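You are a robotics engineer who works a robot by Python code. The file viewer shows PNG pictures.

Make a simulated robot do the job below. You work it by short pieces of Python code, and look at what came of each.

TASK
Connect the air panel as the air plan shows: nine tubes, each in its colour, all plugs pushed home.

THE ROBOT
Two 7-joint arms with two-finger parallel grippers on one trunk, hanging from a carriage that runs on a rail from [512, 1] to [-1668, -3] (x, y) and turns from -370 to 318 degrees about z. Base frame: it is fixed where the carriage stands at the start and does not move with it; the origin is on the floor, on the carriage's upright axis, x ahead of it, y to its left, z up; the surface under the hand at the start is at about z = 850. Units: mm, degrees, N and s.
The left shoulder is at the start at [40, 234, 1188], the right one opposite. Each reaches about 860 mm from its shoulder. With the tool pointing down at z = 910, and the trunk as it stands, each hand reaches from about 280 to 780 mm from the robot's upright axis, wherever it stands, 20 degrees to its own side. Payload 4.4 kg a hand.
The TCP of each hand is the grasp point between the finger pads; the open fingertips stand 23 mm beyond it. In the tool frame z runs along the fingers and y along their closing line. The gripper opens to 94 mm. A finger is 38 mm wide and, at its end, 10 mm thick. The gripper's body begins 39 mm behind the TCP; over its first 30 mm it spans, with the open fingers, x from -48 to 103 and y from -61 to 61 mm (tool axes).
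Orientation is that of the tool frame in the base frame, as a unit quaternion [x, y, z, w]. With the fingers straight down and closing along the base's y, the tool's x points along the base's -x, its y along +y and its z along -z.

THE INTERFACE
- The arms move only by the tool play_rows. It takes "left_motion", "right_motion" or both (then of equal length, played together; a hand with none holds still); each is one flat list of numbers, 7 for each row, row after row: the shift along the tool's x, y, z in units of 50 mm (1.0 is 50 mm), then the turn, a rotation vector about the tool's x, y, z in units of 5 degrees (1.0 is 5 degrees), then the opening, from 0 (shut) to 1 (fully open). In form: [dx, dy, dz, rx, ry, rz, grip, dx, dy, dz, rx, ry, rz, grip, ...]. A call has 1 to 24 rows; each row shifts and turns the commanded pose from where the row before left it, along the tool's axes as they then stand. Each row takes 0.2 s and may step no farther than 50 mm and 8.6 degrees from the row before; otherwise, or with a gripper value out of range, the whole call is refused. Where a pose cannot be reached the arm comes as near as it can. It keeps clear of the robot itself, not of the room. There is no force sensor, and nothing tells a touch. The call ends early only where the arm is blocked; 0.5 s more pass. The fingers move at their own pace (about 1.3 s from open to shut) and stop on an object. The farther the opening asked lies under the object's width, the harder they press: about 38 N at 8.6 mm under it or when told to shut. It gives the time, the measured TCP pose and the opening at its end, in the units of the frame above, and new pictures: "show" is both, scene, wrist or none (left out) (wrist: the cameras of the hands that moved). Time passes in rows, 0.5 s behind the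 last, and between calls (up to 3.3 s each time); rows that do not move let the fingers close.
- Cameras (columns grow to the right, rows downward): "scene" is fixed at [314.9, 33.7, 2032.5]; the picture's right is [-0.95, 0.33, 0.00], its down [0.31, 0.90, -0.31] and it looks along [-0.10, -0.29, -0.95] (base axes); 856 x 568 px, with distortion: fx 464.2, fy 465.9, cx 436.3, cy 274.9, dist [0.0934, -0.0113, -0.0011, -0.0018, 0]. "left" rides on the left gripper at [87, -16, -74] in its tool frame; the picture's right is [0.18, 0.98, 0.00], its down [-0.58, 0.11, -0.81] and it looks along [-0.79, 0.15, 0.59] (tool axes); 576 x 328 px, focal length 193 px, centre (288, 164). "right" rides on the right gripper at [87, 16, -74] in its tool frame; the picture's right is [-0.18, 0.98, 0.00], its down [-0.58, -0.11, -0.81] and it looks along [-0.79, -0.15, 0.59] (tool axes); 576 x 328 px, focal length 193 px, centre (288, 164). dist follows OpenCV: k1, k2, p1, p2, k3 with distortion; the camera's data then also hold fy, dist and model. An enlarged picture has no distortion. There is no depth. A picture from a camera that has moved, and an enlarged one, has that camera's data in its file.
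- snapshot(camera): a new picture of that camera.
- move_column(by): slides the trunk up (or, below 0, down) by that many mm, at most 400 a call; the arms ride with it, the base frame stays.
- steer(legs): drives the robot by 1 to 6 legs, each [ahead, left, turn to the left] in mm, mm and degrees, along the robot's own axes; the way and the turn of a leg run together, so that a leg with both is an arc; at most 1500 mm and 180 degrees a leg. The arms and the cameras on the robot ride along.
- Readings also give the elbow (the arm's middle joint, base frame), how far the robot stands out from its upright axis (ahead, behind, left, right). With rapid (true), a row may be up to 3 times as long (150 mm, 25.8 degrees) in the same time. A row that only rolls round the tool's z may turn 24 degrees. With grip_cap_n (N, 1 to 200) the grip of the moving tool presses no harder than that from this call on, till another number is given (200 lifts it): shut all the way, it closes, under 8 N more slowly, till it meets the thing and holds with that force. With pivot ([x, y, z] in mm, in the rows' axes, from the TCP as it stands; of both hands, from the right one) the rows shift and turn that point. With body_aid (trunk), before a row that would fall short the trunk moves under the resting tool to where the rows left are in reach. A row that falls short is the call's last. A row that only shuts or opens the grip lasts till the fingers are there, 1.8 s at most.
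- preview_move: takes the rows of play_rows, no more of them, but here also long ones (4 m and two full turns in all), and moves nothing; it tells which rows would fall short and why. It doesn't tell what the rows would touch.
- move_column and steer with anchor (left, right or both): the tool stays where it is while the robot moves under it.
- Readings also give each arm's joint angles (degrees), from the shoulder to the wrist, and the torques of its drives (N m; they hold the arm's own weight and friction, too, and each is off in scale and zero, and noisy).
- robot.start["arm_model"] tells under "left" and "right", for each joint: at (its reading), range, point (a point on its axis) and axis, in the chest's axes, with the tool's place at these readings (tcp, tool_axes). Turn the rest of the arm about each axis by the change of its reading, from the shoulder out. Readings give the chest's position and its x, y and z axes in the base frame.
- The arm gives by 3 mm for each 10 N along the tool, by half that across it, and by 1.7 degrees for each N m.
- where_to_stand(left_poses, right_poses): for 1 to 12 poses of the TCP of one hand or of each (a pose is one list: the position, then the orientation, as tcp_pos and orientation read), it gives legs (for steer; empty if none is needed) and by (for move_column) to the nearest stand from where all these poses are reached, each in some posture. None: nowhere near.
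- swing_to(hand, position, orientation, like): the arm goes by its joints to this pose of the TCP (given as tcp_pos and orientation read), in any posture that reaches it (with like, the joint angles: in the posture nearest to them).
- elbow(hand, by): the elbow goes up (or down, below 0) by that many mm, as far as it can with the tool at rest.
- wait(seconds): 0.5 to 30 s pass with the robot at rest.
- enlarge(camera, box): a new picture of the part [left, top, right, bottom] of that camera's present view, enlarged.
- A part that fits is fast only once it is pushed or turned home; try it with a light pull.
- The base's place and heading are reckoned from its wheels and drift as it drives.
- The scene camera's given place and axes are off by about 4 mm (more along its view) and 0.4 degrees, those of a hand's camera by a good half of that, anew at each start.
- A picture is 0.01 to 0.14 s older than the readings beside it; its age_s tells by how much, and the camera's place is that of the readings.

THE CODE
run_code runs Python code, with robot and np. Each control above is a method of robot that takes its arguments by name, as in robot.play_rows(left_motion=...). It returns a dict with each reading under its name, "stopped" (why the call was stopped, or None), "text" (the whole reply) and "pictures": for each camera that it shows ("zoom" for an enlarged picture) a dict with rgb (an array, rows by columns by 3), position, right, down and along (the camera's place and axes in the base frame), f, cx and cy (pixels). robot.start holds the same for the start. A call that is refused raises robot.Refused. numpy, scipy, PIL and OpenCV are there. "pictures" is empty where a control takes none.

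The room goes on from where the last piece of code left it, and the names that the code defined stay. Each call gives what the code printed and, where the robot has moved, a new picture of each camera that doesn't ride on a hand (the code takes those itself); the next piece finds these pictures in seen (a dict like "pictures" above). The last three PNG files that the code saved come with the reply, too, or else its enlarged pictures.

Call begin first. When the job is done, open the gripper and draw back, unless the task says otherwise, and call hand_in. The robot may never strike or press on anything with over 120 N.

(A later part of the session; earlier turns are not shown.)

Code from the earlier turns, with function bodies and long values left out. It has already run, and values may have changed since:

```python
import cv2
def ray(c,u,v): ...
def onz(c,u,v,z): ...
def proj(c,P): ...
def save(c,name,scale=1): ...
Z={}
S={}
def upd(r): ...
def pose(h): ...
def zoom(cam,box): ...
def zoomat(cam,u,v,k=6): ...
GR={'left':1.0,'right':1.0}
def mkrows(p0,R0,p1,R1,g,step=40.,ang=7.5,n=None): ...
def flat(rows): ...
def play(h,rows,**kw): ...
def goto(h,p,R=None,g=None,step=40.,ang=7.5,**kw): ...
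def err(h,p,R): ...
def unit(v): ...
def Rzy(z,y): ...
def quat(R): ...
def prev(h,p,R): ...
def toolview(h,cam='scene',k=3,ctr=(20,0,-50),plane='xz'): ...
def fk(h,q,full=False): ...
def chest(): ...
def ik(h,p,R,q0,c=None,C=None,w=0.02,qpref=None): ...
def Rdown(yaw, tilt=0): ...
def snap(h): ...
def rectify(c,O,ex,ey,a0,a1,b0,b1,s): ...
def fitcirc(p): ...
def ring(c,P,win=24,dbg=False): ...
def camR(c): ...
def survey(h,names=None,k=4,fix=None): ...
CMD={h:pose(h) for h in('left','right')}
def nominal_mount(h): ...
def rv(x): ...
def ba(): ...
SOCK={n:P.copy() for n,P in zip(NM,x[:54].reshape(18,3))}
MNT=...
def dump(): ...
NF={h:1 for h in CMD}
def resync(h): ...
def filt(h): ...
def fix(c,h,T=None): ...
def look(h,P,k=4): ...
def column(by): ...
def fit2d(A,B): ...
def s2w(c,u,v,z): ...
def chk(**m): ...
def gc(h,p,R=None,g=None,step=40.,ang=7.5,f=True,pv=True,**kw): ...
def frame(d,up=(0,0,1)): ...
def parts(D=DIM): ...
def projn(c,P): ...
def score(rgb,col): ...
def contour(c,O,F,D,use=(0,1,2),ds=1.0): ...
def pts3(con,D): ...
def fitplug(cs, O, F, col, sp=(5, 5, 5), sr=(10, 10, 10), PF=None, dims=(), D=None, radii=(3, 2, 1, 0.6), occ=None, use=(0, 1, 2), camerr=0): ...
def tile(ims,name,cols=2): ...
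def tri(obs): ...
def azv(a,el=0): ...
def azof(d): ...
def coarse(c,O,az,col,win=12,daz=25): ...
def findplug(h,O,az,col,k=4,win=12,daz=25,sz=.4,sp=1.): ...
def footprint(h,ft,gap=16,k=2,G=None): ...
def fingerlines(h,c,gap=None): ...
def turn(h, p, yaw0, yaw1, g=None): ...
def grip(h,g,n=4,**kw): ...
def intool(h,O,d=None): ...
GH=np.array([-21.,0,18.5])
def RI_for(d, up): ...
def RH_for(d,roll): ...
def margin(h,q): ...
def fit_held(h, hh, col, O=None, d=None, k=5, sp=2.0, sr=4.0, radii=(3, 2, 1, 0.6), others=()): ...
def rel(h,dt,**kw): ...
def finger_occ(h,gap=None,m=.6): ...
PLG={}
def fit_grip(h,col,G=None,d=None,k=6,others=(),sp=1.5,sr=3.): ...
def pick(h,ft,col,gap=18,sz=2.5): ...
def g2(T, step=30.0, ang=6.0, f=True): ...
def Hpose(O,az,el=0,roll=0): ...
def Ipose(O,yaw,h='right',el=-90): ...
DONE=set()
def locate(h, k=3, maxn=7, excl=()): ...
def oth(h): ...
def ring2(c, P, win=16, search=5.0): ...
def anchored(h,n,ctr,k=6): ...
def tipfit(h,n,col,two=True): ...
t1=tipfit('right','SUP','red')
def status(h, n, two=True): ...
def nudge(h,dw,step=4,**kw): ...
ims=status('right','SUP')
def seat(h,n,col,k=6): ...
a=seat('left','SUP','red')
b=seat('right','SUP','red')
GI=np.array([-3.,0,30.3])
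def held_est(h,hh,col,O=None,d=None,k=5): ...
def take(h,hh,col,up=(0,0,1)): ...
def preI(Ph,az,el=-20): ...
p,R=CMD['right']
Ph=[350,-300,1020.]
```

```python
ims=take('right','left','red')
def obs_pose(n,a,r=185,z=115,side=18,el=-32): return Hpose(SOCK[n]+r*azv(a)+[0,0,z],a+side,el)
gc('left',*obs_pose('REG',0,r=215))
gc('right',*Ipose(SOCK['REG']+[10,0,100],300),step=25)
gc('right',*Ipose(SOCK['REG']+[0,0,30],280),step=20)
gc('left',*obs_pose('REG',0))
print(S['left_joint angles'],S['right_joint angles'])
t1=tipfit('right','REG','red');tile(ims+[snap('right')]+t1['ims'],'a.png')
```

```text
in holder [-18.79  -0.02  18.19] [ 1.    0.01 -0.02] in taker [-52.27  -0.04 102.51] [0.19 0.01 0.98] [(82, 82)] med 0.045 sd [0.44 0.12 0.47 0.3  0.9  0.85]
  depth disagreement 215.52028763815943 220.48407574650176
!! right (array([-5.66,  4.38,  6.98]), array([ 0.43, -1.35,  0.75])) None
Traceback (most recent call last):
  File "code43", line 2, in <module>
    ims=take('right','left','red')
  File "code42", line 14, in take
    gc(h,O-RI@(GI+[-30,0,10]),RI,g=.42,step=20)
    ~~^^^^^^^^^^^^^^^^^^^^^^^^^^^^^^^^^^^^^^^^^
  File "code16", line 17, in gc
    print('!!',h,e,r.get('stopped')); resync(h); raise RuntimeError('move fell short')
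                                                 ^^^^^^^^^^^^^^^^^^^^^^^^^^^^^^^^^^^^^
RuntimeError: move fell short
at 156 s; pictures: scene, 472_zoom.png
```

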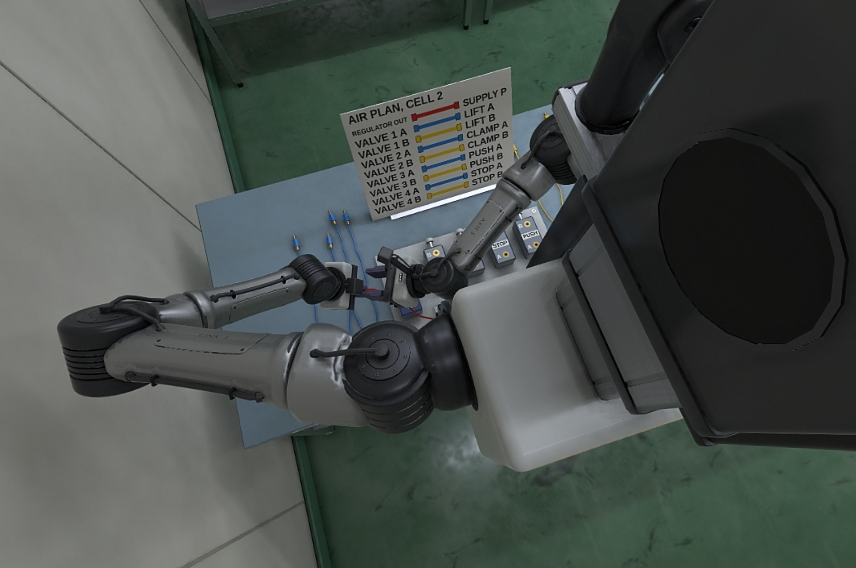

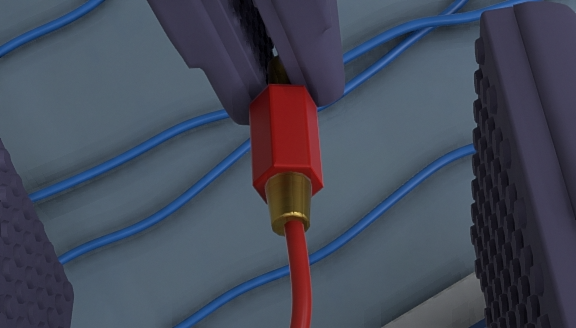

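```python
print(S);print(err('left',*CMD['left']))
r=upd(robot.wait(seconds=.5));print(r['text'])
tile([snap('right'),snap('left')],'a.png');save(zoomat('scene',385,280,6),'b.png')
```

```text
{'stopped': None, 'clock': 156.3, 'left_tcp_pos': [380.9, -308.8, 1023.3], 'left_orientation': [0.959, -0.202, -0.194, 0.05], 'left_finger_gap': 4.6, 'left_joint angles': [69.9, 65.8, -124.7, 119.4, 61.3, -29.8, -51.3], 'left_joint torques': [16.51, -2.76, 10.98, 17.5, 1.2, 3.9, 0.17], 'left_elbow': [667.7, -207.0, 1388.0], 'right_tcp_pos': [328.0, -288.0, 1078.5], 'right_orientation': [0.838, -0.187, 0.502, 0.102], 'right_finger_gap': 39.6, 'right_joint angles': [62.4, -5.2, -122.2, 101.4, -13.7, -49.8, -86.4], 'right_joint torques': [11.62, -4.22, 5.28, -3.67, 0.77, -0.34, -0.12], 'right_elbow': [-72.7, -360.2, 1281.1], 'trunk travel left (down, up)': [-607.0, 163.0], 'robot x, y, heading': [102.6, 2.4, -91.0], 'stands out': [441.0, 94.0, 645.0, 297.0], 'chest position': [104.6, -0.7, 1468.2], 'chest axes': [[-0.0145, -0.9999, -0.0001], [0.9999, -0.0145, 0.0], [0.0, -0.0001, 1.0]], "left joints allow a turn about the tool's z of": [140.0, -230.0], "right joints allow a turn about the tool's z of": [200.0, -120.0], 'left hand out of reach, approached as far as the arm can': 'row 2 (row 2: joint 7 at its end (1 is at the shoulder); short by 2.0 mm and 6.0 degrees)'}
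(array([ 5.95, -0.73, -6.63]), array([-0.36,  0.81, -0.45]))
clock: 156.8
left_tcp_pos: [381.0, -308.9, 1023.3]
left_orientation: [0.959, -0.202, -0.194, 0.05]
left_finger_gap: 4.6
left_joint angles: [69.9, 65.8, -124.8, 119.4, 61.4, -29.8, -51.4]
left_joint torques: [16.12, -2.9, 10.94, 17.49, 1.12, 3.7, 0.17]
left_elbow: [667.7, -207.0, 1388.0]
right_tcp_pos: [328.2, -288.1, 1078.4]
right_orientation: [0.838, -0.186, 0.503, 0.101]
right_finger_gap: 39.5
right_joint angles: [62.3, -5.1, -122.1, 101.3, -14.1, -49.5, -86.3]
right_joint torques: [11.7, -4.35, 5.35, -3.68, 0.72, -0.3, -0.1]
right_elbow: [-74.5, -358.7, 1282.5]
trunk travel left (down, up): [-607.0, 163.0]
robot x, y, heading: [102.6, 2.4, -91.0]
stands out: [441.0, 94.0, 645.0, 297.0]
chest position: [104.6, -0.7, 1468.2]
chest axes: [[-0.0145, -0.9999, 0.0], [0.9999, -0.0145, 0.0], [0.0, 0.0, 1.0]]
at 157 s; pictures: scene, a.png, b.png
```

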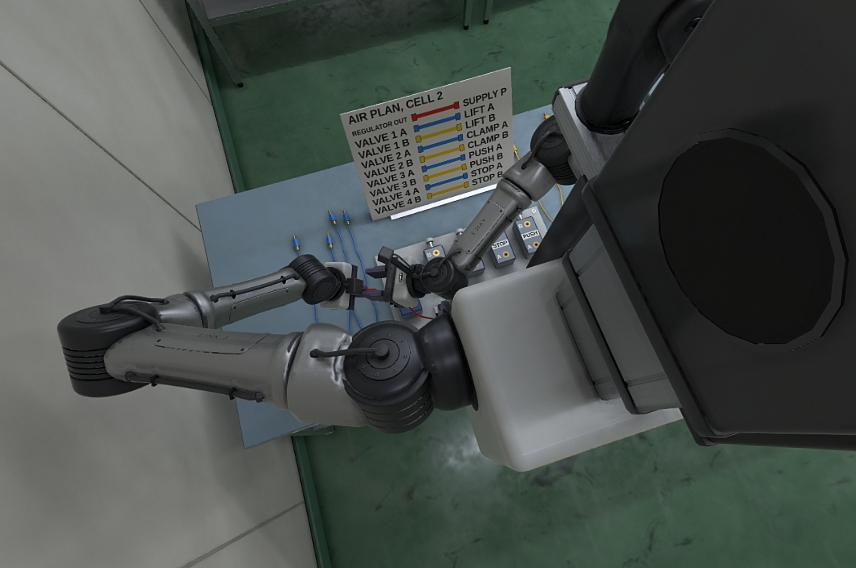

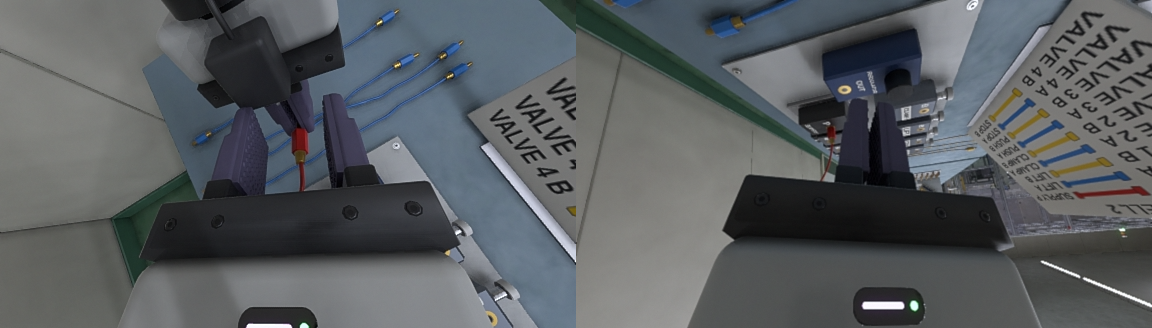

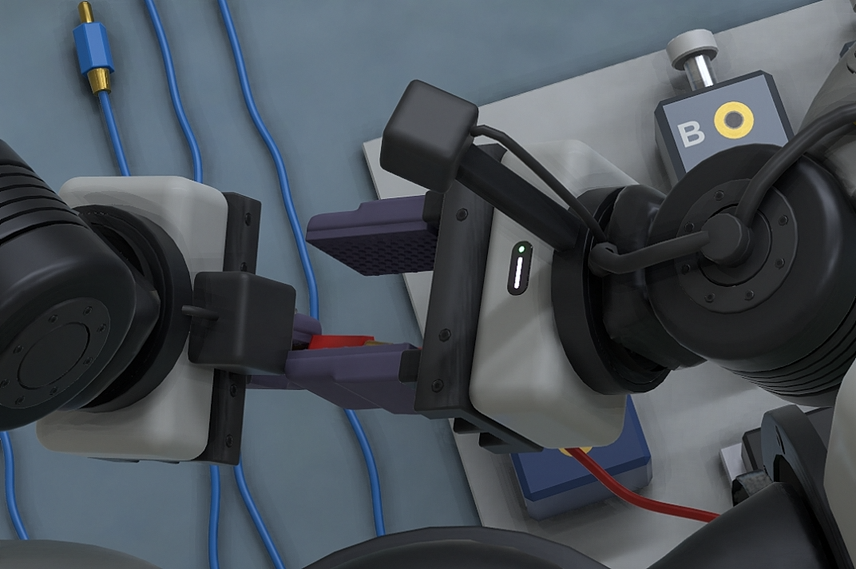

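```python
p,R=CMD['right'];CMD['right']=(p-[-5.66,4.38,6.98],rv([-.43,1.35,-.75])@R);NF['right']=4
rel('right',[-4,0,-40],step=20)
print(err('right',*CMD['right']),err('left',*CMD['left']),S['left_finger_gap'],S['left_joint torques'])
S.pop('left hand out of reach, approached as far as the arm can',None)
def gc(h,p,R=None,g=None,step=40.,ang=7.5,f=True,pv=True,**kw):
    p0,R0=CMD[h]
    if R is None: R=R0
    if g is not None: GR[h]=g
    p=np.array(p,float)
    rows=mkrows(p0,R0,p,R,GR[h],step,ang)
    if pv: chk(**{h:mkrows(p0,R0,p,R,GR[h],n=min(len(rows),12))})
    r=play(h,rows,**kw)
    CMD[h]=(p,R)
    e=err(h,p,R);short=r.get('stopped') or any('out of reach' in k for k in r)
    if short or np.linalg.norm(e[0])>6 or np.linalg.norm(e[1])>2.:
        print('!!',h,e,r.get('stopped'),[(k,v) for k,v in r.items() if 'out of reach' in k])
        if short: resync(h)
        raise RuntimeError('move fell short')
    if f: filt(h)
    return r
def take(h,hh,col,up=(0,0,1)):
    f1=held_est(h,hh,col);O=f1['Oc'];d=f1['d'];RI=RI_for(d,up)
    if np.linalg.norm(intool(hh,O)-GH)>6 or f1['n'][0][0]<40: save(f1['ims'][0],'a.png');raise RuntimeError('plug not where expected')
    if intool(h,O)[2]-GI[2]>52: gc(h,O-RI@(GI+[-22,0,48]),RI,g=.42,step=20,f=False)
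    gc(h,O-RI@(GI+[-13,0,10]),RI,g=.42,step=15,f=False)
    gc(h,O-RI@(GI+[0,0,1.5]),RI,step=8)
    f2=held_est(h,hh,col,f1['O'],f1['F'][:,2]);e=intool(h,f2['Oc'])-GI;print('  corr',e)
    if np.linalg.norm(e)>6 or f2['n'][0][0]<40: tile([f1['ims'][0],f2['ims'][0]],'a.png');raise RuntimeError('large correction')
    rel(h,e,g=.24,step=3);grip(h,.24,2)
    g=grip(h,0,6);print('  gap',g)
    if not 12<g<15.5: raise RuntimeError('bad grip')
    grip(hh,.25,4)
    rel(hh,[35,0,-12],step=15);rel(hh,[25,0,-25])
    f4=fit_grip(h,col)
    t,_=MNT[h];g,dd=PLG[h];u=unit(g-t);PLG[h]=(t+u*((GI-t)@u),dd);print('  PLG',PLG[h])
    return [f1['ims'][0],f2['ims'][0],f4['ims'][0]]
def preI(Ph,az,el=-20):
    RI=RI_for(azv(az,el),[0,0,1]);return np.array(Ph,float)-RI@(GI+[-40,0,75]),RI
f1=held_est('right','left','red');tile([f1['ims'][0],snap('right')],'a.png')
```

```text
(array([0.17, 0.02, 0.26]), array([ 0.19,  0.08, -0.17])) (array([-0.45,  0.27, -0.63]), array([ 0.07,  0.15, -0.02])) 4.6 [13.03, 4.35, 7.3, 4.17, -0.05, 0.57, -0.22]
in holder [-18.98  -0.86  17.2 ] [ 1.    0.01 -0.02] in taker [-30.58  -1.21  82.88] [0.18 0.   0.98] [(82, 82)] med 0.035 sd [0.35 0.11 0.4  0.18 0.81 0.86]
  depth disagreement 187.67112506401693 192.42377135979936
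at 158 s; pictures: scene, a.png
```

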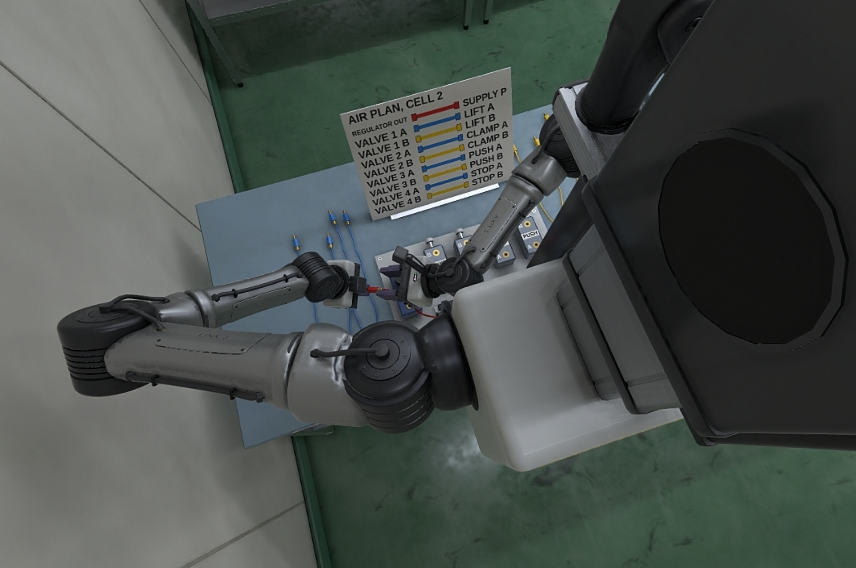

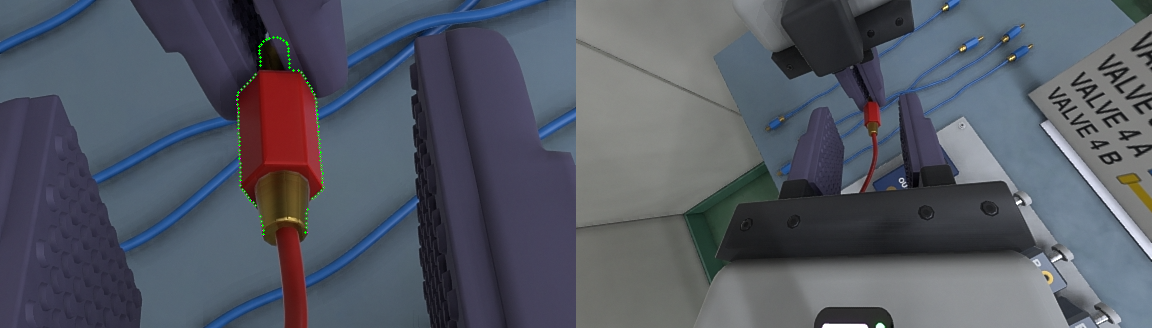

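```python
def held_est(h,hh,col,O=None,d=None,k=5):
    ft=fit_held(h,hh,col,O,d,k=k)
    c=ft['c'];v=ft['O']-c['position'];L=np.linalg.norm(v);u=v/L
    p,R=CMD[hh];Lk=(p+R@(GH+[.7,0,-.7])-c['position'])@u
    Ls=L*(.975 if L<160 else .99);L2=.4*Ls+.6*Lk
    if abs(Ls-Lk)>4: print('  depth disagreement',Ls,Lk)
    ft['Oc']=c['position']+u*L2;ft['d']=unit(ft['F'][:,2]+R[:,0])
    return ft
ims=take('right','left','red')
def obs_pose(n,a,r=185,z=115,side=18,el=-32): return Hpose(SOCK[n]+r*azv(a)+[0,0,z],a+side,el)
gc('left',*obs_pose('REG',0,r=225))
gc('right',*Ipose(SOCK['REG']+[10,0,100],300),step=25)
gc('right',*Ipose(SOCK['REG']+[0,0,30],280),step=20)
gc('left',*obs_pose('REG',0))
print(S['left_joint angles'],S['right_joint angles'])
t1=tipfit('right','REG','red');tile(ims+[snap('right')]+t1['ims'],'a.png')
```

```text
in holder [-19.    -0.86  17.18] [ 1.    0.01 -0.02] in taker [-30.56  -1.21  82.85] [0.18 0.   0.98] [(83, 83)] med 0.035 sd [0.35 0.11 0.41 0.29 0.79 0.86]
in holder [-18.67  -0.67  17.62] [ 1.    0.03 -0.07] in taker [-4.19  0.12 33.05] [0.24 0.01 0.97] [(86, 86)] med 0.044 sd [0.27 0.08 0.22 0.6  1.14 0.81]
  corr [0.12 0.32 1.23]
  gap 13.5
grip [-4.39 -0.13 30.9 ] [0.18 0.   0.98] theta 10.4 [(37, 113)] med 0.080 sd [0.98 0.18 0.87 0.58 0.82 1.78]
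  PLG (array([-3.48,  0.01, 29.88]), array([0.18, 0.  , 0.98]))
[62.8, 82.4, -125.0, 114.7, 95.7, -11.9, -61.9] [55.6, -14.2, -115.6, 71.7, 71.9, -67.9, -95.6]
tip-socket [ 0.35  0.14 16.85] axis [ 0.01  0.02 -1.  ] n [(30, 115), (51, 119)] med 0.061 grip [-3.64  0.15 30.23] rings [(array([-0.33,  0.27]), 8.54), (array([-1.55,  0.39]), 8.54)]
at 173 s; pictures: scene, a.png
```

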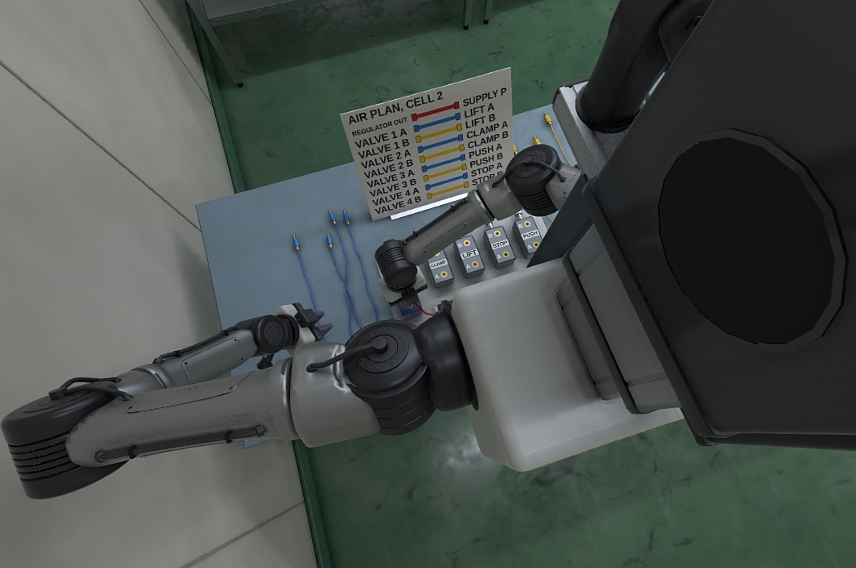

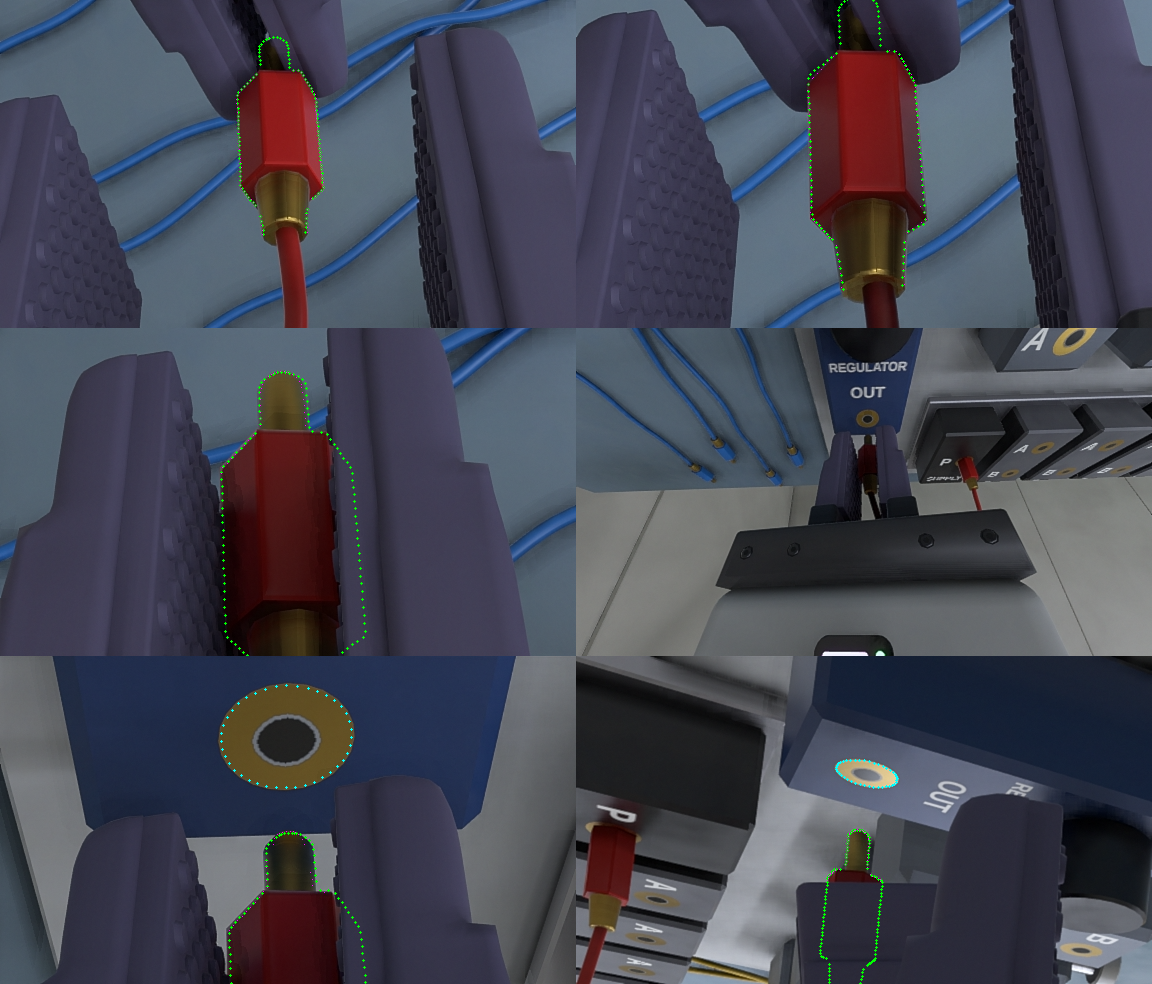

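```python
def insert(h,n,col,t1,two=True):
    tip=t1['tip']
    if np.hypot(*tip[:2])>6 or not 8<tip[2]<45: raise RuntimeError('odd tip')
    nudge(h,[-tip[0],-tip[1],-(tip[2]-8)]);t=tipfit(h,n,col,two);tip=t['tip']
    if np.hypot(*tip[:2])>2.5 or abs(tip[2]-8)>3: tile(t['ims'],'a.png');raise RuntimeError('odd tip 2')
    z0=CMD[h][0][2]-tip[2]-13   # commanded height at which the body is flush
    nudge(h,[-tip[0],-tip[1],-(tip[2]-2)],step=3)
    e0=err(h,*CMD[h])[0]
    nudge(h,[0,0,-8],step=2.7);e=err(h,*CMD[h])[0]
    print('  entry give',e)
    if e[2]>4.5:
        tile(status(h,n),'a.png');nudge(h,[0,0,12]);raise RuntimeError('did not enter')
    nudge(h,[0,0,z0-10-CMD[h][0][2]],step=2.5);e=err(h,*CMD[h])[0]
    print('  pushed: height of front above ring by reading %.1f'%(CMD[h][0][2]+e[2]-z0),e,S[h+'_joint torques'])
    nudge(h,[0,0,9],step=4.5)
    ctr=SOCK[n]+[0,0,8];return t['ims']+[look(h,ctr,6),look(oth(h),ctr,6)]
def release(h,n,out=30):
    grip(h,.25,3)
    p,R=CMD[h];gc(h,p+R@[10,0,0]+[0,0,30],step=12,f=False)
    p,R=CMD[h];gc(h,p+R@[out,0,0]+[0,0,35],g=.4,step=20)
    DONE.add(n)
    return [look(h,SOCK[n]+[0,0,12],6),look(oth(h),SOCK[n]+[0,0,12],6)]
ims=insert('right','REG','red',t1);tile(ims,'a.png')
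```

```text
tip-socket [ 0.44 -0.79  9.48] axis [ 0.    0.01 -1.  ] n [(22, 114), (43, 119)] med 0.063 grip [-2.63  0.12 28.54] rings [(array([-0.56, -0.35]), 8.43), (array([-1.42,  0.54]), 8.53)]
  entry give [-0.71 -0.84 -0.05]
  pushed: height of front above ring by reading 0.4 [ 0.09 -0.14 10.35] [9.17, -4.21, 1.81, -1.82, -1.24, 1.81, 0.09]
at 178 s; pictures: scene, a.png
```

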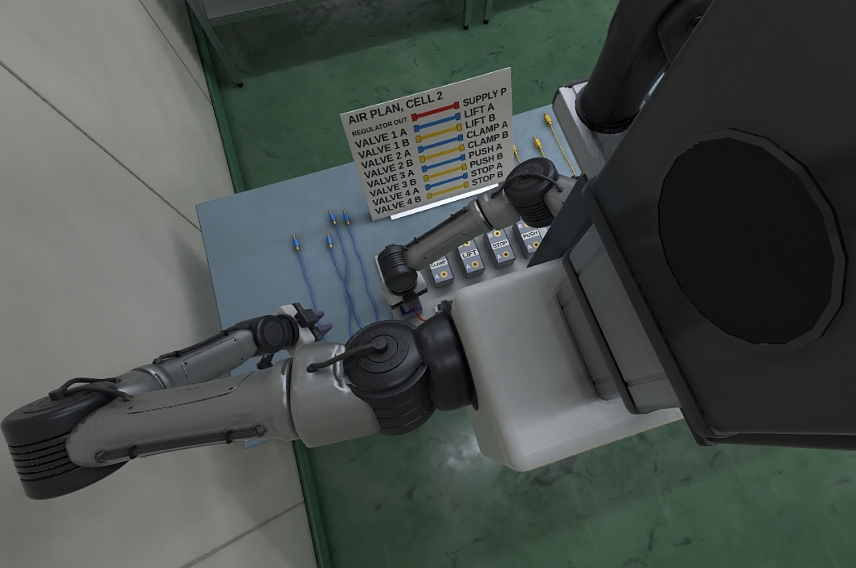

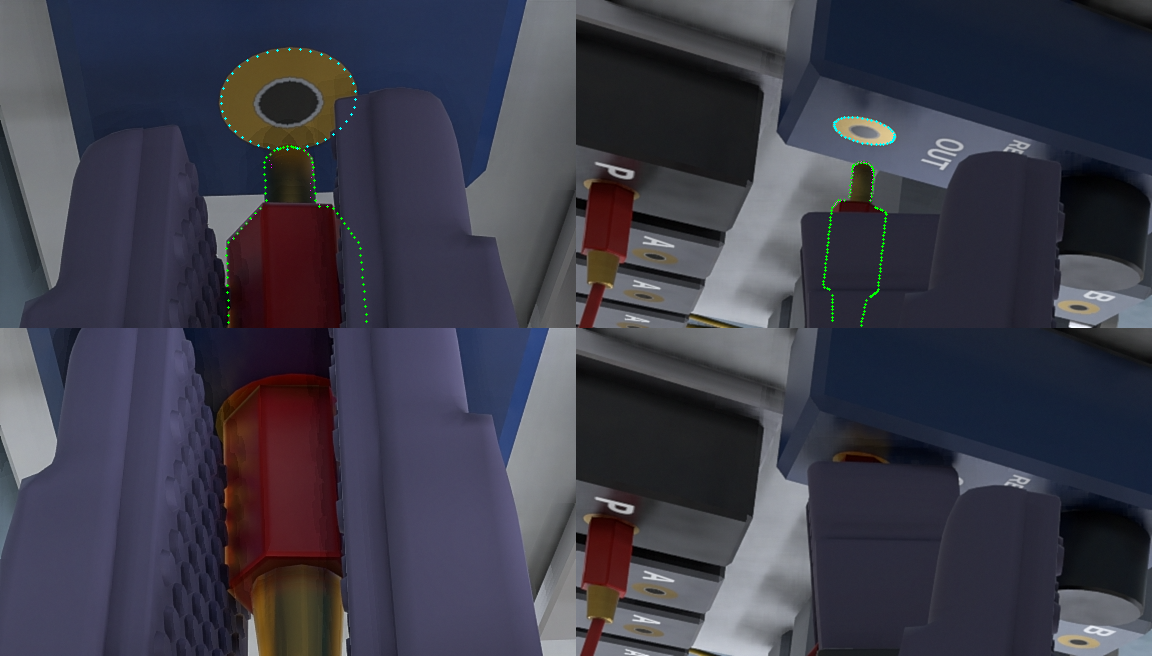

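```python
ims=release('right','REG')
p,R=CMD['right'];gc('right',p+[-30,-30,100],R,g=1)
gc('right',[60,-330,1080],Rdown(200,28))
gc('left',*Hpose([470,-250,1010],0,-10),g=1)
tile(ims+[snap('right'),snap('left')],'a.png')
```

```text
at 187 s; pictures: scene, a.png
```

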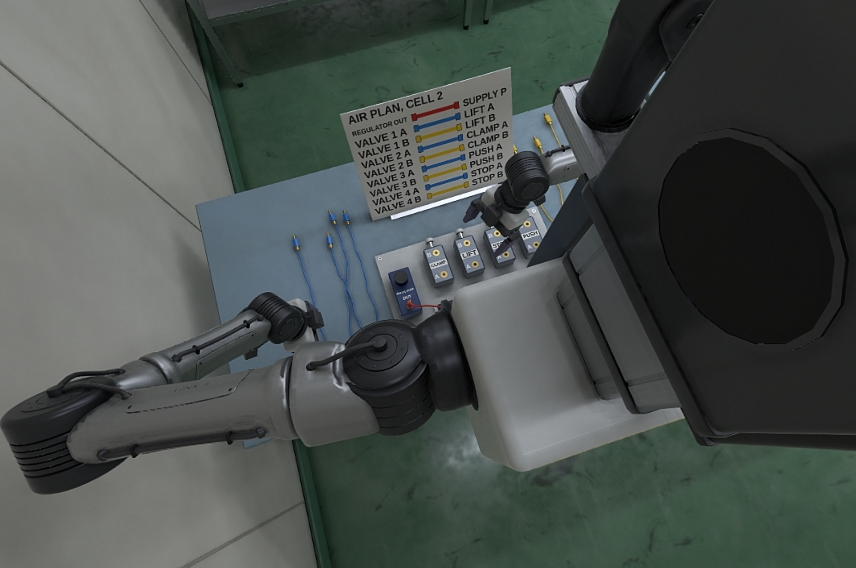

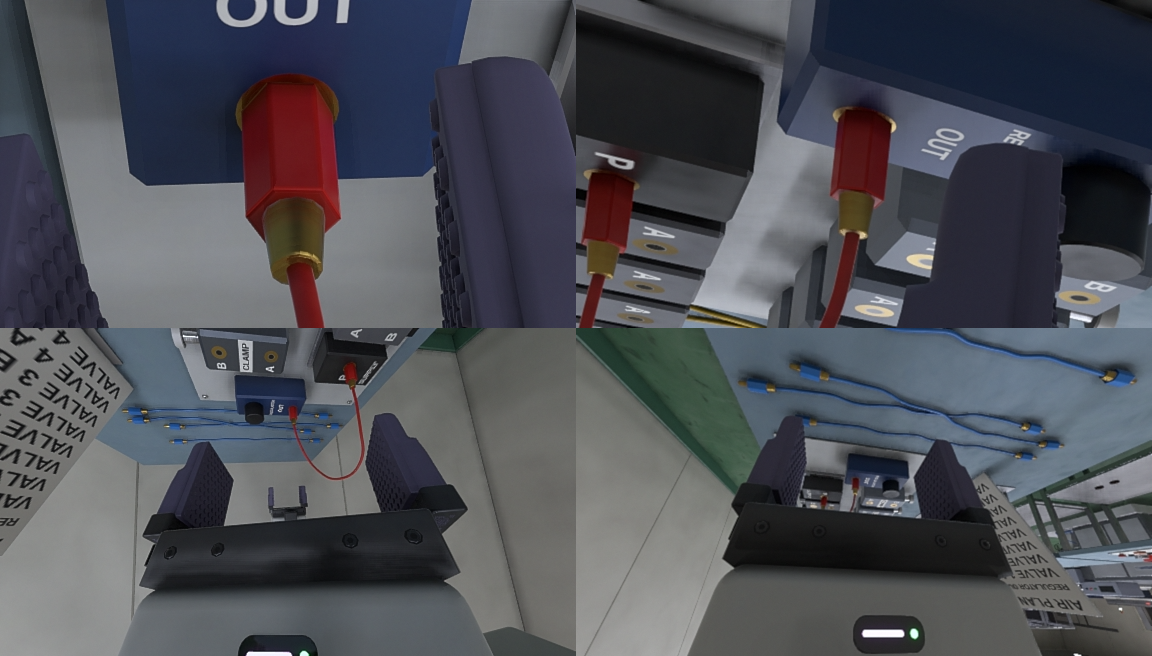

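```python
def pz(key,front,rear):
    a=s2w(Z[key],*front,857);b=s2w(Z[key],*rear,857);return a,azof(a-b)
BF={'b1':pz('b2',(602,128),(619,190)),'b2':pz('b2',(517,128),(541,189)),'b3':pz('b2',(503,265),(516,330)),'b4':pz('b2',(300,281),(319,345))}
BN={'n1':pz('b1',(631,261),(609,188)),'n2':pz('b1',(430,285),(417,209)),'n3':pz('b1',(555,417),(531,342)),'n4':pz('b1',(316,446),(295,370))}
YF={'y1':pz('yel',(246,114),(255,141)),'y2':pz('yel',(303,99),(317,126)),'y3':pz('yel',(328,39),(343,66)),'y4':pz('yel',(393,82),(406,111))}
YN={'m1':pz('yel',(432,523),(419,491)),'m2':pz('yel',(468,510),(459,479)),'m3':pz('yel',(537,431),(523,402)),'m4':pz('yel',(580,496),(566,465))}
for D_ in(BF,BN,YF,YN):
    for k,v in D_.items(): print(k,v[0],round(v[1]))
gc('right',[60,-330,1200],Rdown(280,-20))
gc('left',[440,-420,1010],Rdown(0));column(-95)
gc('left',[430,-415,900],Rdown(0))
c=look('left',np.array([432,-415,853.]),4)
save(c,'a.png');save(Z['yel']['rgb'][300:420,320:440],'b.png',5);save(snap('left'),'c.png');print(S['left_joint angles'],S['right_joint angles'],S['chest position'])
```

```text
b1 [ 359.21 -585.64  857.  ] -92
b2 [ 396.07 -598.28  857.  ] -86
b3 [ 419.57 -534.69  857.  ] -95
b4 [ 507.99 -556.79  857.  ] -89
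n1 [ 362.12 -162.35  857.  ] 90
n2 [ 443.55 -179.88  857.  ] 84
n3 [ 409.98 -112.14  857.  ] 91
n4 [ 505.06 -132.6   857.  ] 90
y1 [-161.49 -637.35  857.  ] -96
y2 [-229.   -634.67  857.  ] -88
y3 [-286.47 -698.66  857.  ] -87
y4 [-333.24 -622.34  857.  ] -92
m1 [-161.7  -140.82  857.  ] 88
m2 [-201.27 -141.39  857.  ] 81
m3 [-303.24 -194.51  857.  ] 89
m4 [-313.59 -118.22  857.  ] 88
[65.9, 55.8, -112.1, 101.4, 63.9, -53.4, -31.9] [86.8, 20.9, -112.0, 136.4, 51.6, -83.3, -69.1] [104.5, 1.5, 1374.2]
at 193 s; pictures: scene, a.png, b.png, c.png
```

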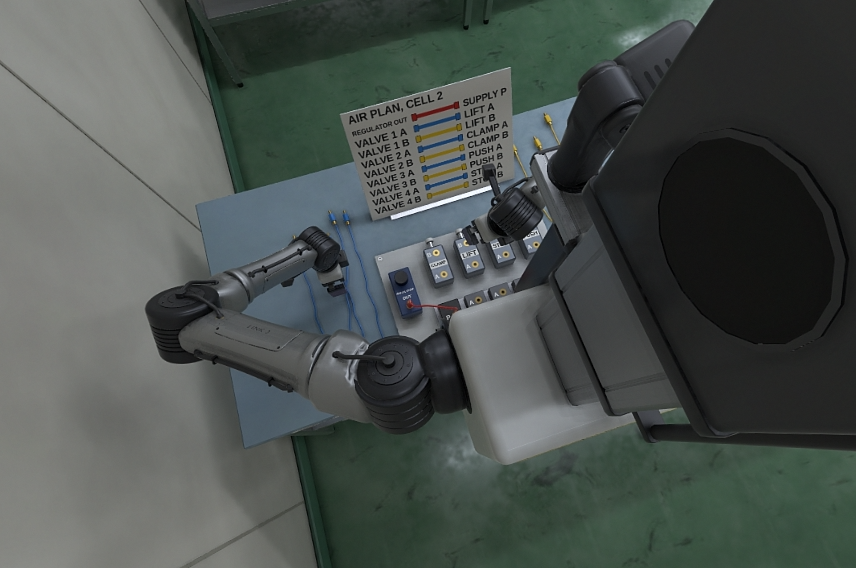

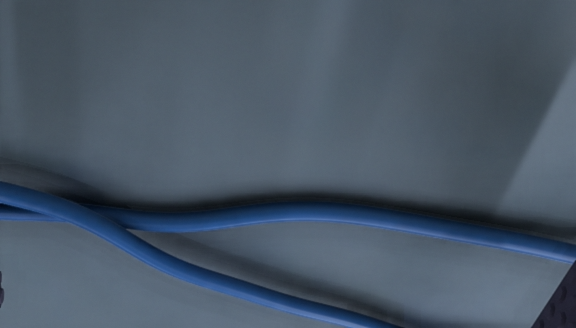

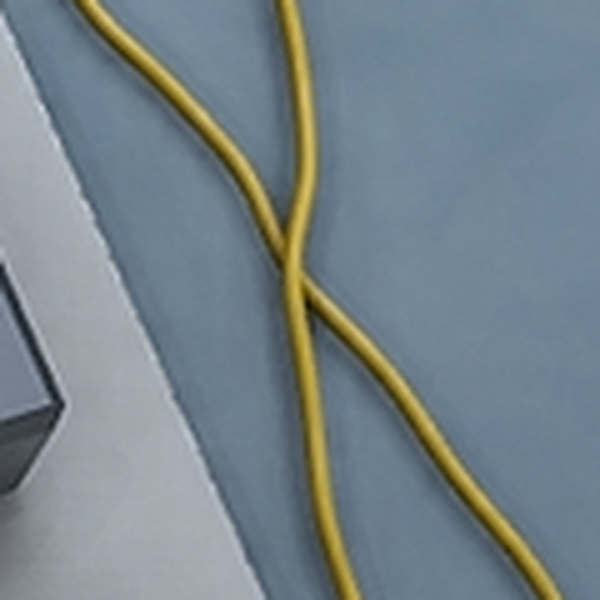

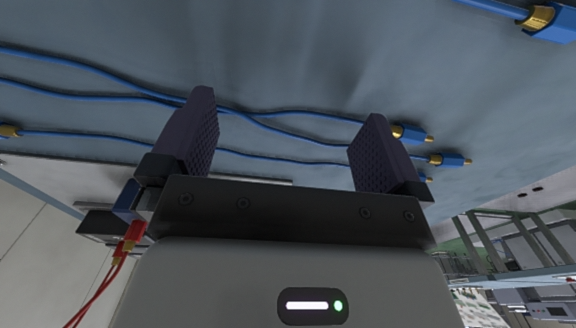

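```python
def yawof(h): return azof(CMD[h][1][:,0])
def approach(h,O,az,col,hi=110,**kw):
    O=np.array(O,float);R=Rdown(az)
    gc(h,O-R@GH+[0,0,hi],R,g=.75);gc(h,O-R@GH+[0,0,45],R)
    ft=findplug(h,O,az,col,**kw);print(S[h+'_joint angles'],S[h+'_elbow'])
    return ft
gc('left',[430,-450,990],Rdown(-30))
ft=approach('left',*BF['b1'],'blue');tile([ft['ims'][0],footprint('left',ft)],'a.png')
```

```text
plug [ 359.94 -582.39  856.96] az -90.0 el 0.9 v 0.77 [(108, 108)] med 0.062
[71.8, 29.6, -109.3, 61.6, 88.4, -57.8, -145.6] [491.6, -365.1, 1259.9]
at 198 s; pictures: scene, a.png
```

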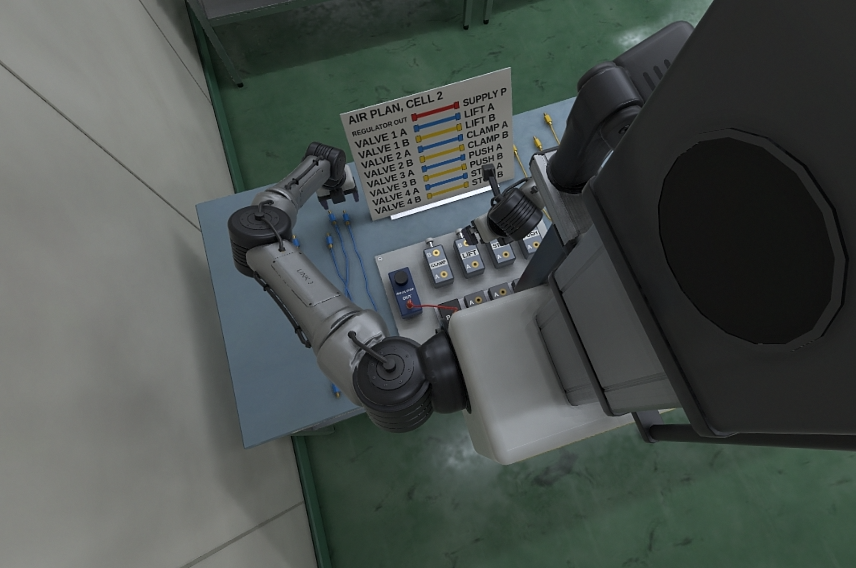

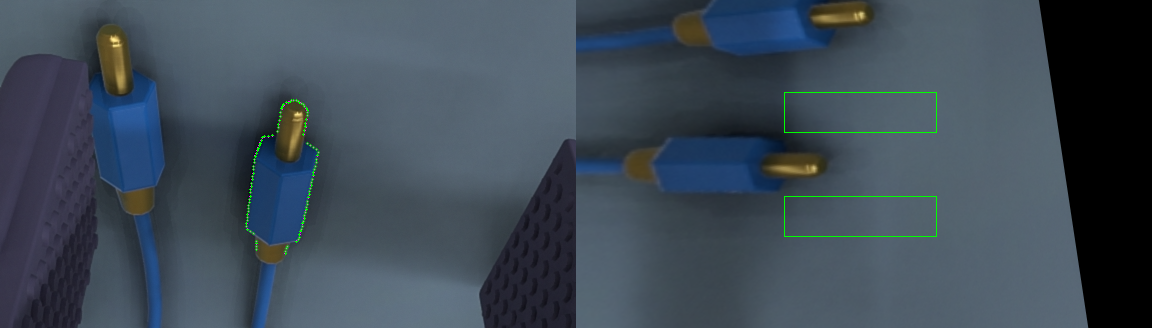

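```python
def pick(h,ft,col,gap=18,sz=1.0,sp=6):
    O=ft['O'];az=ft['az'];R=Rdown(az)
    gc(h,O-R@GH+[0,0,15],R,g=.42,step=20);grip(h,.42,2)
    ft=findplug(h,O,az,col,k=5,sz=sz,sp=sp,win=5,daz=6)
    if np.linalg.norm(ft['O']-O)>4 or ft['n'][0][0]<60: save(ft['ims'][0],'a.png');raise RuntimeError('pick fit odd')
    O=ft['O'].copy();az=ft['az'];R=Rdown(az)
    grip(h,gap/94,3)
    gc(h,O-R@GH,R,step=8)
    g=grip(h,0,6);print('  gap',g)
    if not 3.8<g<6.2: raise RuntimeError('bad pick')
    gc(h,CMD[h][0]+[0,0,25],step=10)
    return ft
def handover(Ih,Hh,Ph,az,col,roll,el=-20):
    gc(Hh,*Hpose(Ph,az,el,roll),step=25,ang=6)
    gc(Ih,*preI(Ph,az,el),g=.6)
    print('handover',S[Hh+'_joint angles'],S[Ih+'_joint angles'],S[Hh+'_finger_gap'])
    return take(Ih,Hh,col)
f=pick('left',ft,'blue')
gc('left',CMD['left'][0]+[15,30,90],step=25)
ims=handover('right','left',[440,-420,1020.],-35,'blue',-10)
O,az=BN['n1'];gc('left',[450,-250,1000],Rdown(40),g=1)
gc('left',[390,-175,960],Rdown(70))
cL=fix(snap('left'),'left');tile(ims+[cL],'a.png');print(S['left_joint angles'])
```

```text
plug [ 359.8  -582.21  856.42] az -90.1 el 0.1 v 0.75 [(106, 106)] med 0.063
  gap 4.7
handover [75.1, 70.5, -104.6, 104.3, 100.6, -54.2, -97.2] [81.1, -13.1, -113.8, 97.2, 10.8, -53.4, -85.8] 4.7
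in holder [-19.08   1.57  19.86] [ 1.    0.01 -0.02] in taker [-43.41   2.   107.34] [0.2  0.01 0.98] [(78, 81)] med 0.049 sd [0.43 0.11 0.49 0.19 0.83 0.97]
in holder [-19.36  -0.73  21.57] [ 1.    0.02 -0.03] in taker [-6.47 -2.05 33.53] [0.2  0.01 0.98] [(81, 84)] med 0.058 sd [0.26 0.09 0.24 0.39 0.99 1.23]
  corr [-1.16 -1.65  0.6 ]
  gap 13.7
grip [-4.76 -0.03 31.18] [ 0.2  -0.01  0.98] theta 11.5 [(38, 113)] med 0.070 sd [0.92 0.16 0.81 0.57 0.67 1.94]
  PLG (array([-3.56,  0.15, 29.83]), array([ 0.2 , -0.01,  0.98]))
[52.5, 70.7, -118.4, 142.3, 27.0, -67.7, 70.0]
at 229 s; pictures: scene, a.png
```

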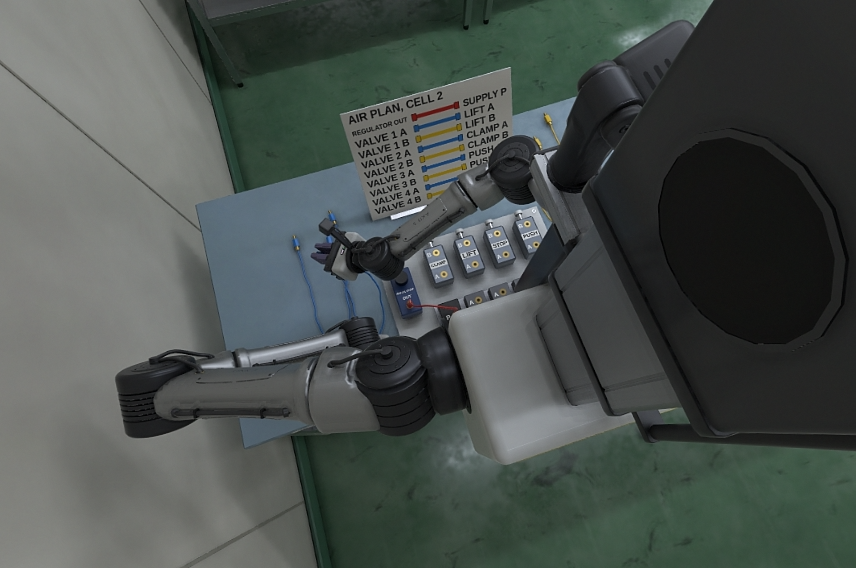

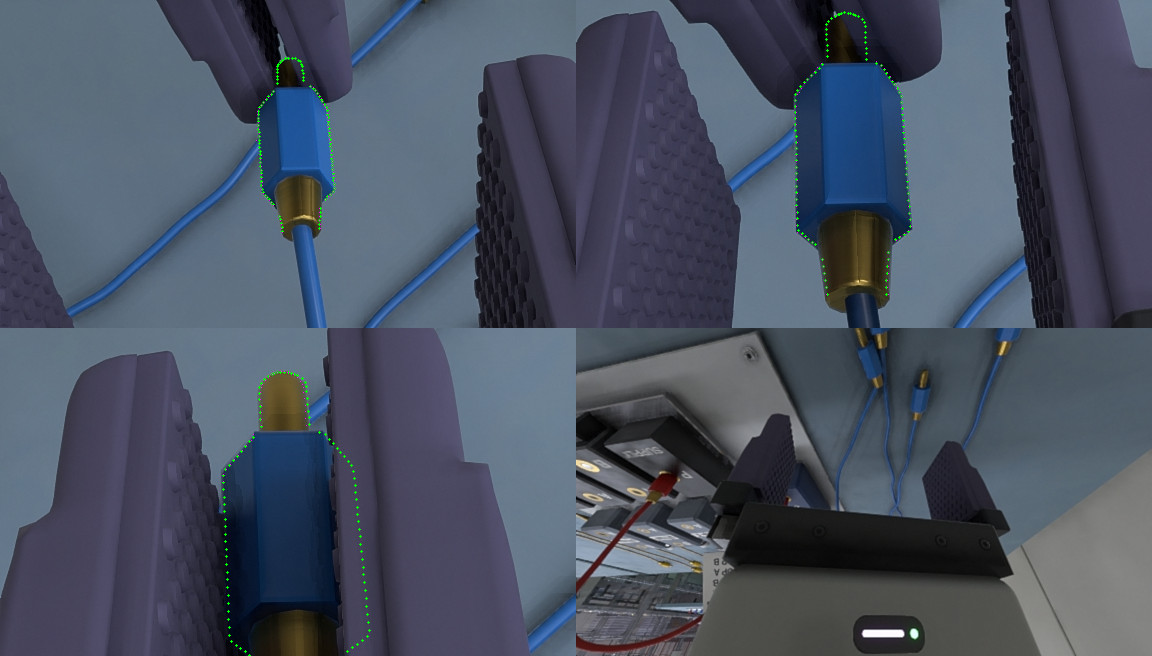

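```python
gc('right',CMD['right'][0]+[-5,-75,10],step=15)
gc('left',[400,-190,930],Rdown(70))
cL=fix(snap('left'),'left')
def topview(c,x0,x1,y0,y1,z=857,s=3.):
    # picture as the robot sees the table: +x to the left, -y up
    im=rectify(c,[x1,y0,z],[-1,0,0],[0,1,0],0,x1-x0,0,y1-y0,s)
    for x in range(int(np.ceil(x0/50))*50,int(x1)+1,50): cv2.putText(im,str(x),(int((x1-x)*s)+2,12),0,.45,(255,255,255));cv2.line(im,(int((x1-x)*s),0),(int((x1-x)*s),20),(255,255,255))
    for y in range(int(np.ceil(y0/50))*50,int(y1)+1,50): cv2.putText(im,str(y),(2,int((y-y0)*s)-2),0,.45,(255,255,255));cv2.line(im,(0,int((y-y0)*s)),(20,int((y-y0)*s)),(255,255,255))
    return im
c=look('left',np.array([395,-180,857.]),2)
save(topview(c,300,520,-270,-100),'a.png')
```

```text
at 232 s; pictures: scene, a.png
```

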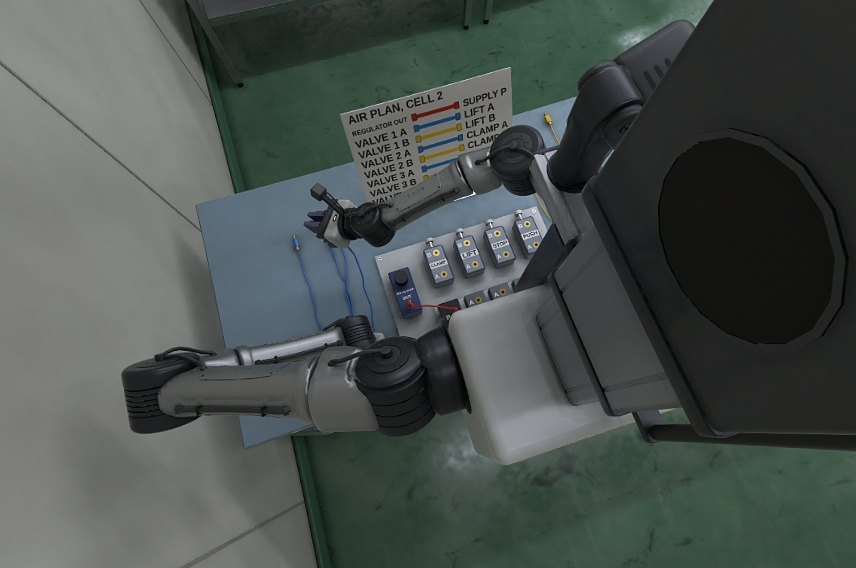

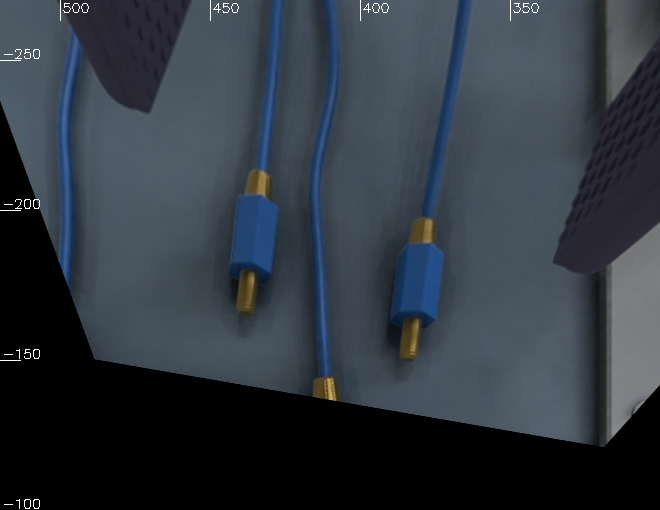

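```python
ft=approach('left',[383,-163,857],82,'blue',hi=55);fp=footprint('left',ft)
f=pick('left',ft,'blue')
column(150)
def pj(): print(S['left_joint angles'],S['right_joint angles'],S['left_finger_gap'],S['right_finger_gap'])
g2({'right':Ipose([250,-400,1130],270),'left':Hpose([430,-230,1090],50)});pj()
g2({'right':Ipose([110,-290,1110],180),'left':Hpose([380,-300,1100],0)});pj()
g2({'right':Ipose(SOCK['V1A']+[0,0,110],105),'left':Hpose([310,-350,1070],-20,-25)});pj()
g2({'right':Ipose(SOCK['V1A']+[0,0,32],105),'left':Hpose([290,-345,1040],-15,-30)});pj()
tile([f['ims'][0],fp,snap('right'),snap('left')],'b.png')
t1=tipfit('right','V1A','blue');tile(t1['ims'],'a.png')
```

```text
plug [ 376.23 -162.27  856.93] az 82.9 el -0.4 v 0.77 [(109, 109)] med 0.067
[41.8, 67.6, -116.6, 138.0, 18.3, -66.5, 85.6] [672.5, -150.1, 1237.1]
plug [ 374.96 -162.4   856.35] az 83.1 el -0.8 v 0.75 [(107, 108)] med 0.045
  gap 4.4
[60.6, 78.0, -119.6, 135.6, 37.6, -58.5, 35.8] [74.5, -7.6, -106.0, 75.1, 90.1, -74.2, -97.7] 4.4 13.7
[74.3, 64.5, -123.4, 128.6, 51.0, -60.0, -12.0] [64.6, 21.7, -107.5, 122.4, 51.9, -70.8, 16.9] 4.4 13.7
[72.6, 53.9, -122.3, 109.1, 87.6, -35.4, -60.8] [33.5, 19.6, -100.2, 115.8, 18.2, -89.4, 85.7] 4.6 13.7
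[66.3, 51.5, -120.4, 105.1, 90.7, -28.7, -61.7] [29.9, 18.3, -102.3, 102.7, 14.2, -78.1, 84.4] 4.6 13.7
tip-socket [ 1.14  1.44 19.66] axis [ 0.   -0.01 -1.  ] n [(33, 115), (59, 114)] med 0.084 grip [-3.21  0.11 29.16] rings [(array([-1.18, -1.18]), 8.43), (array([-2.82, -0.67]), 8.46)]
at 257 s; pictures: scene, b.png, a.png
```

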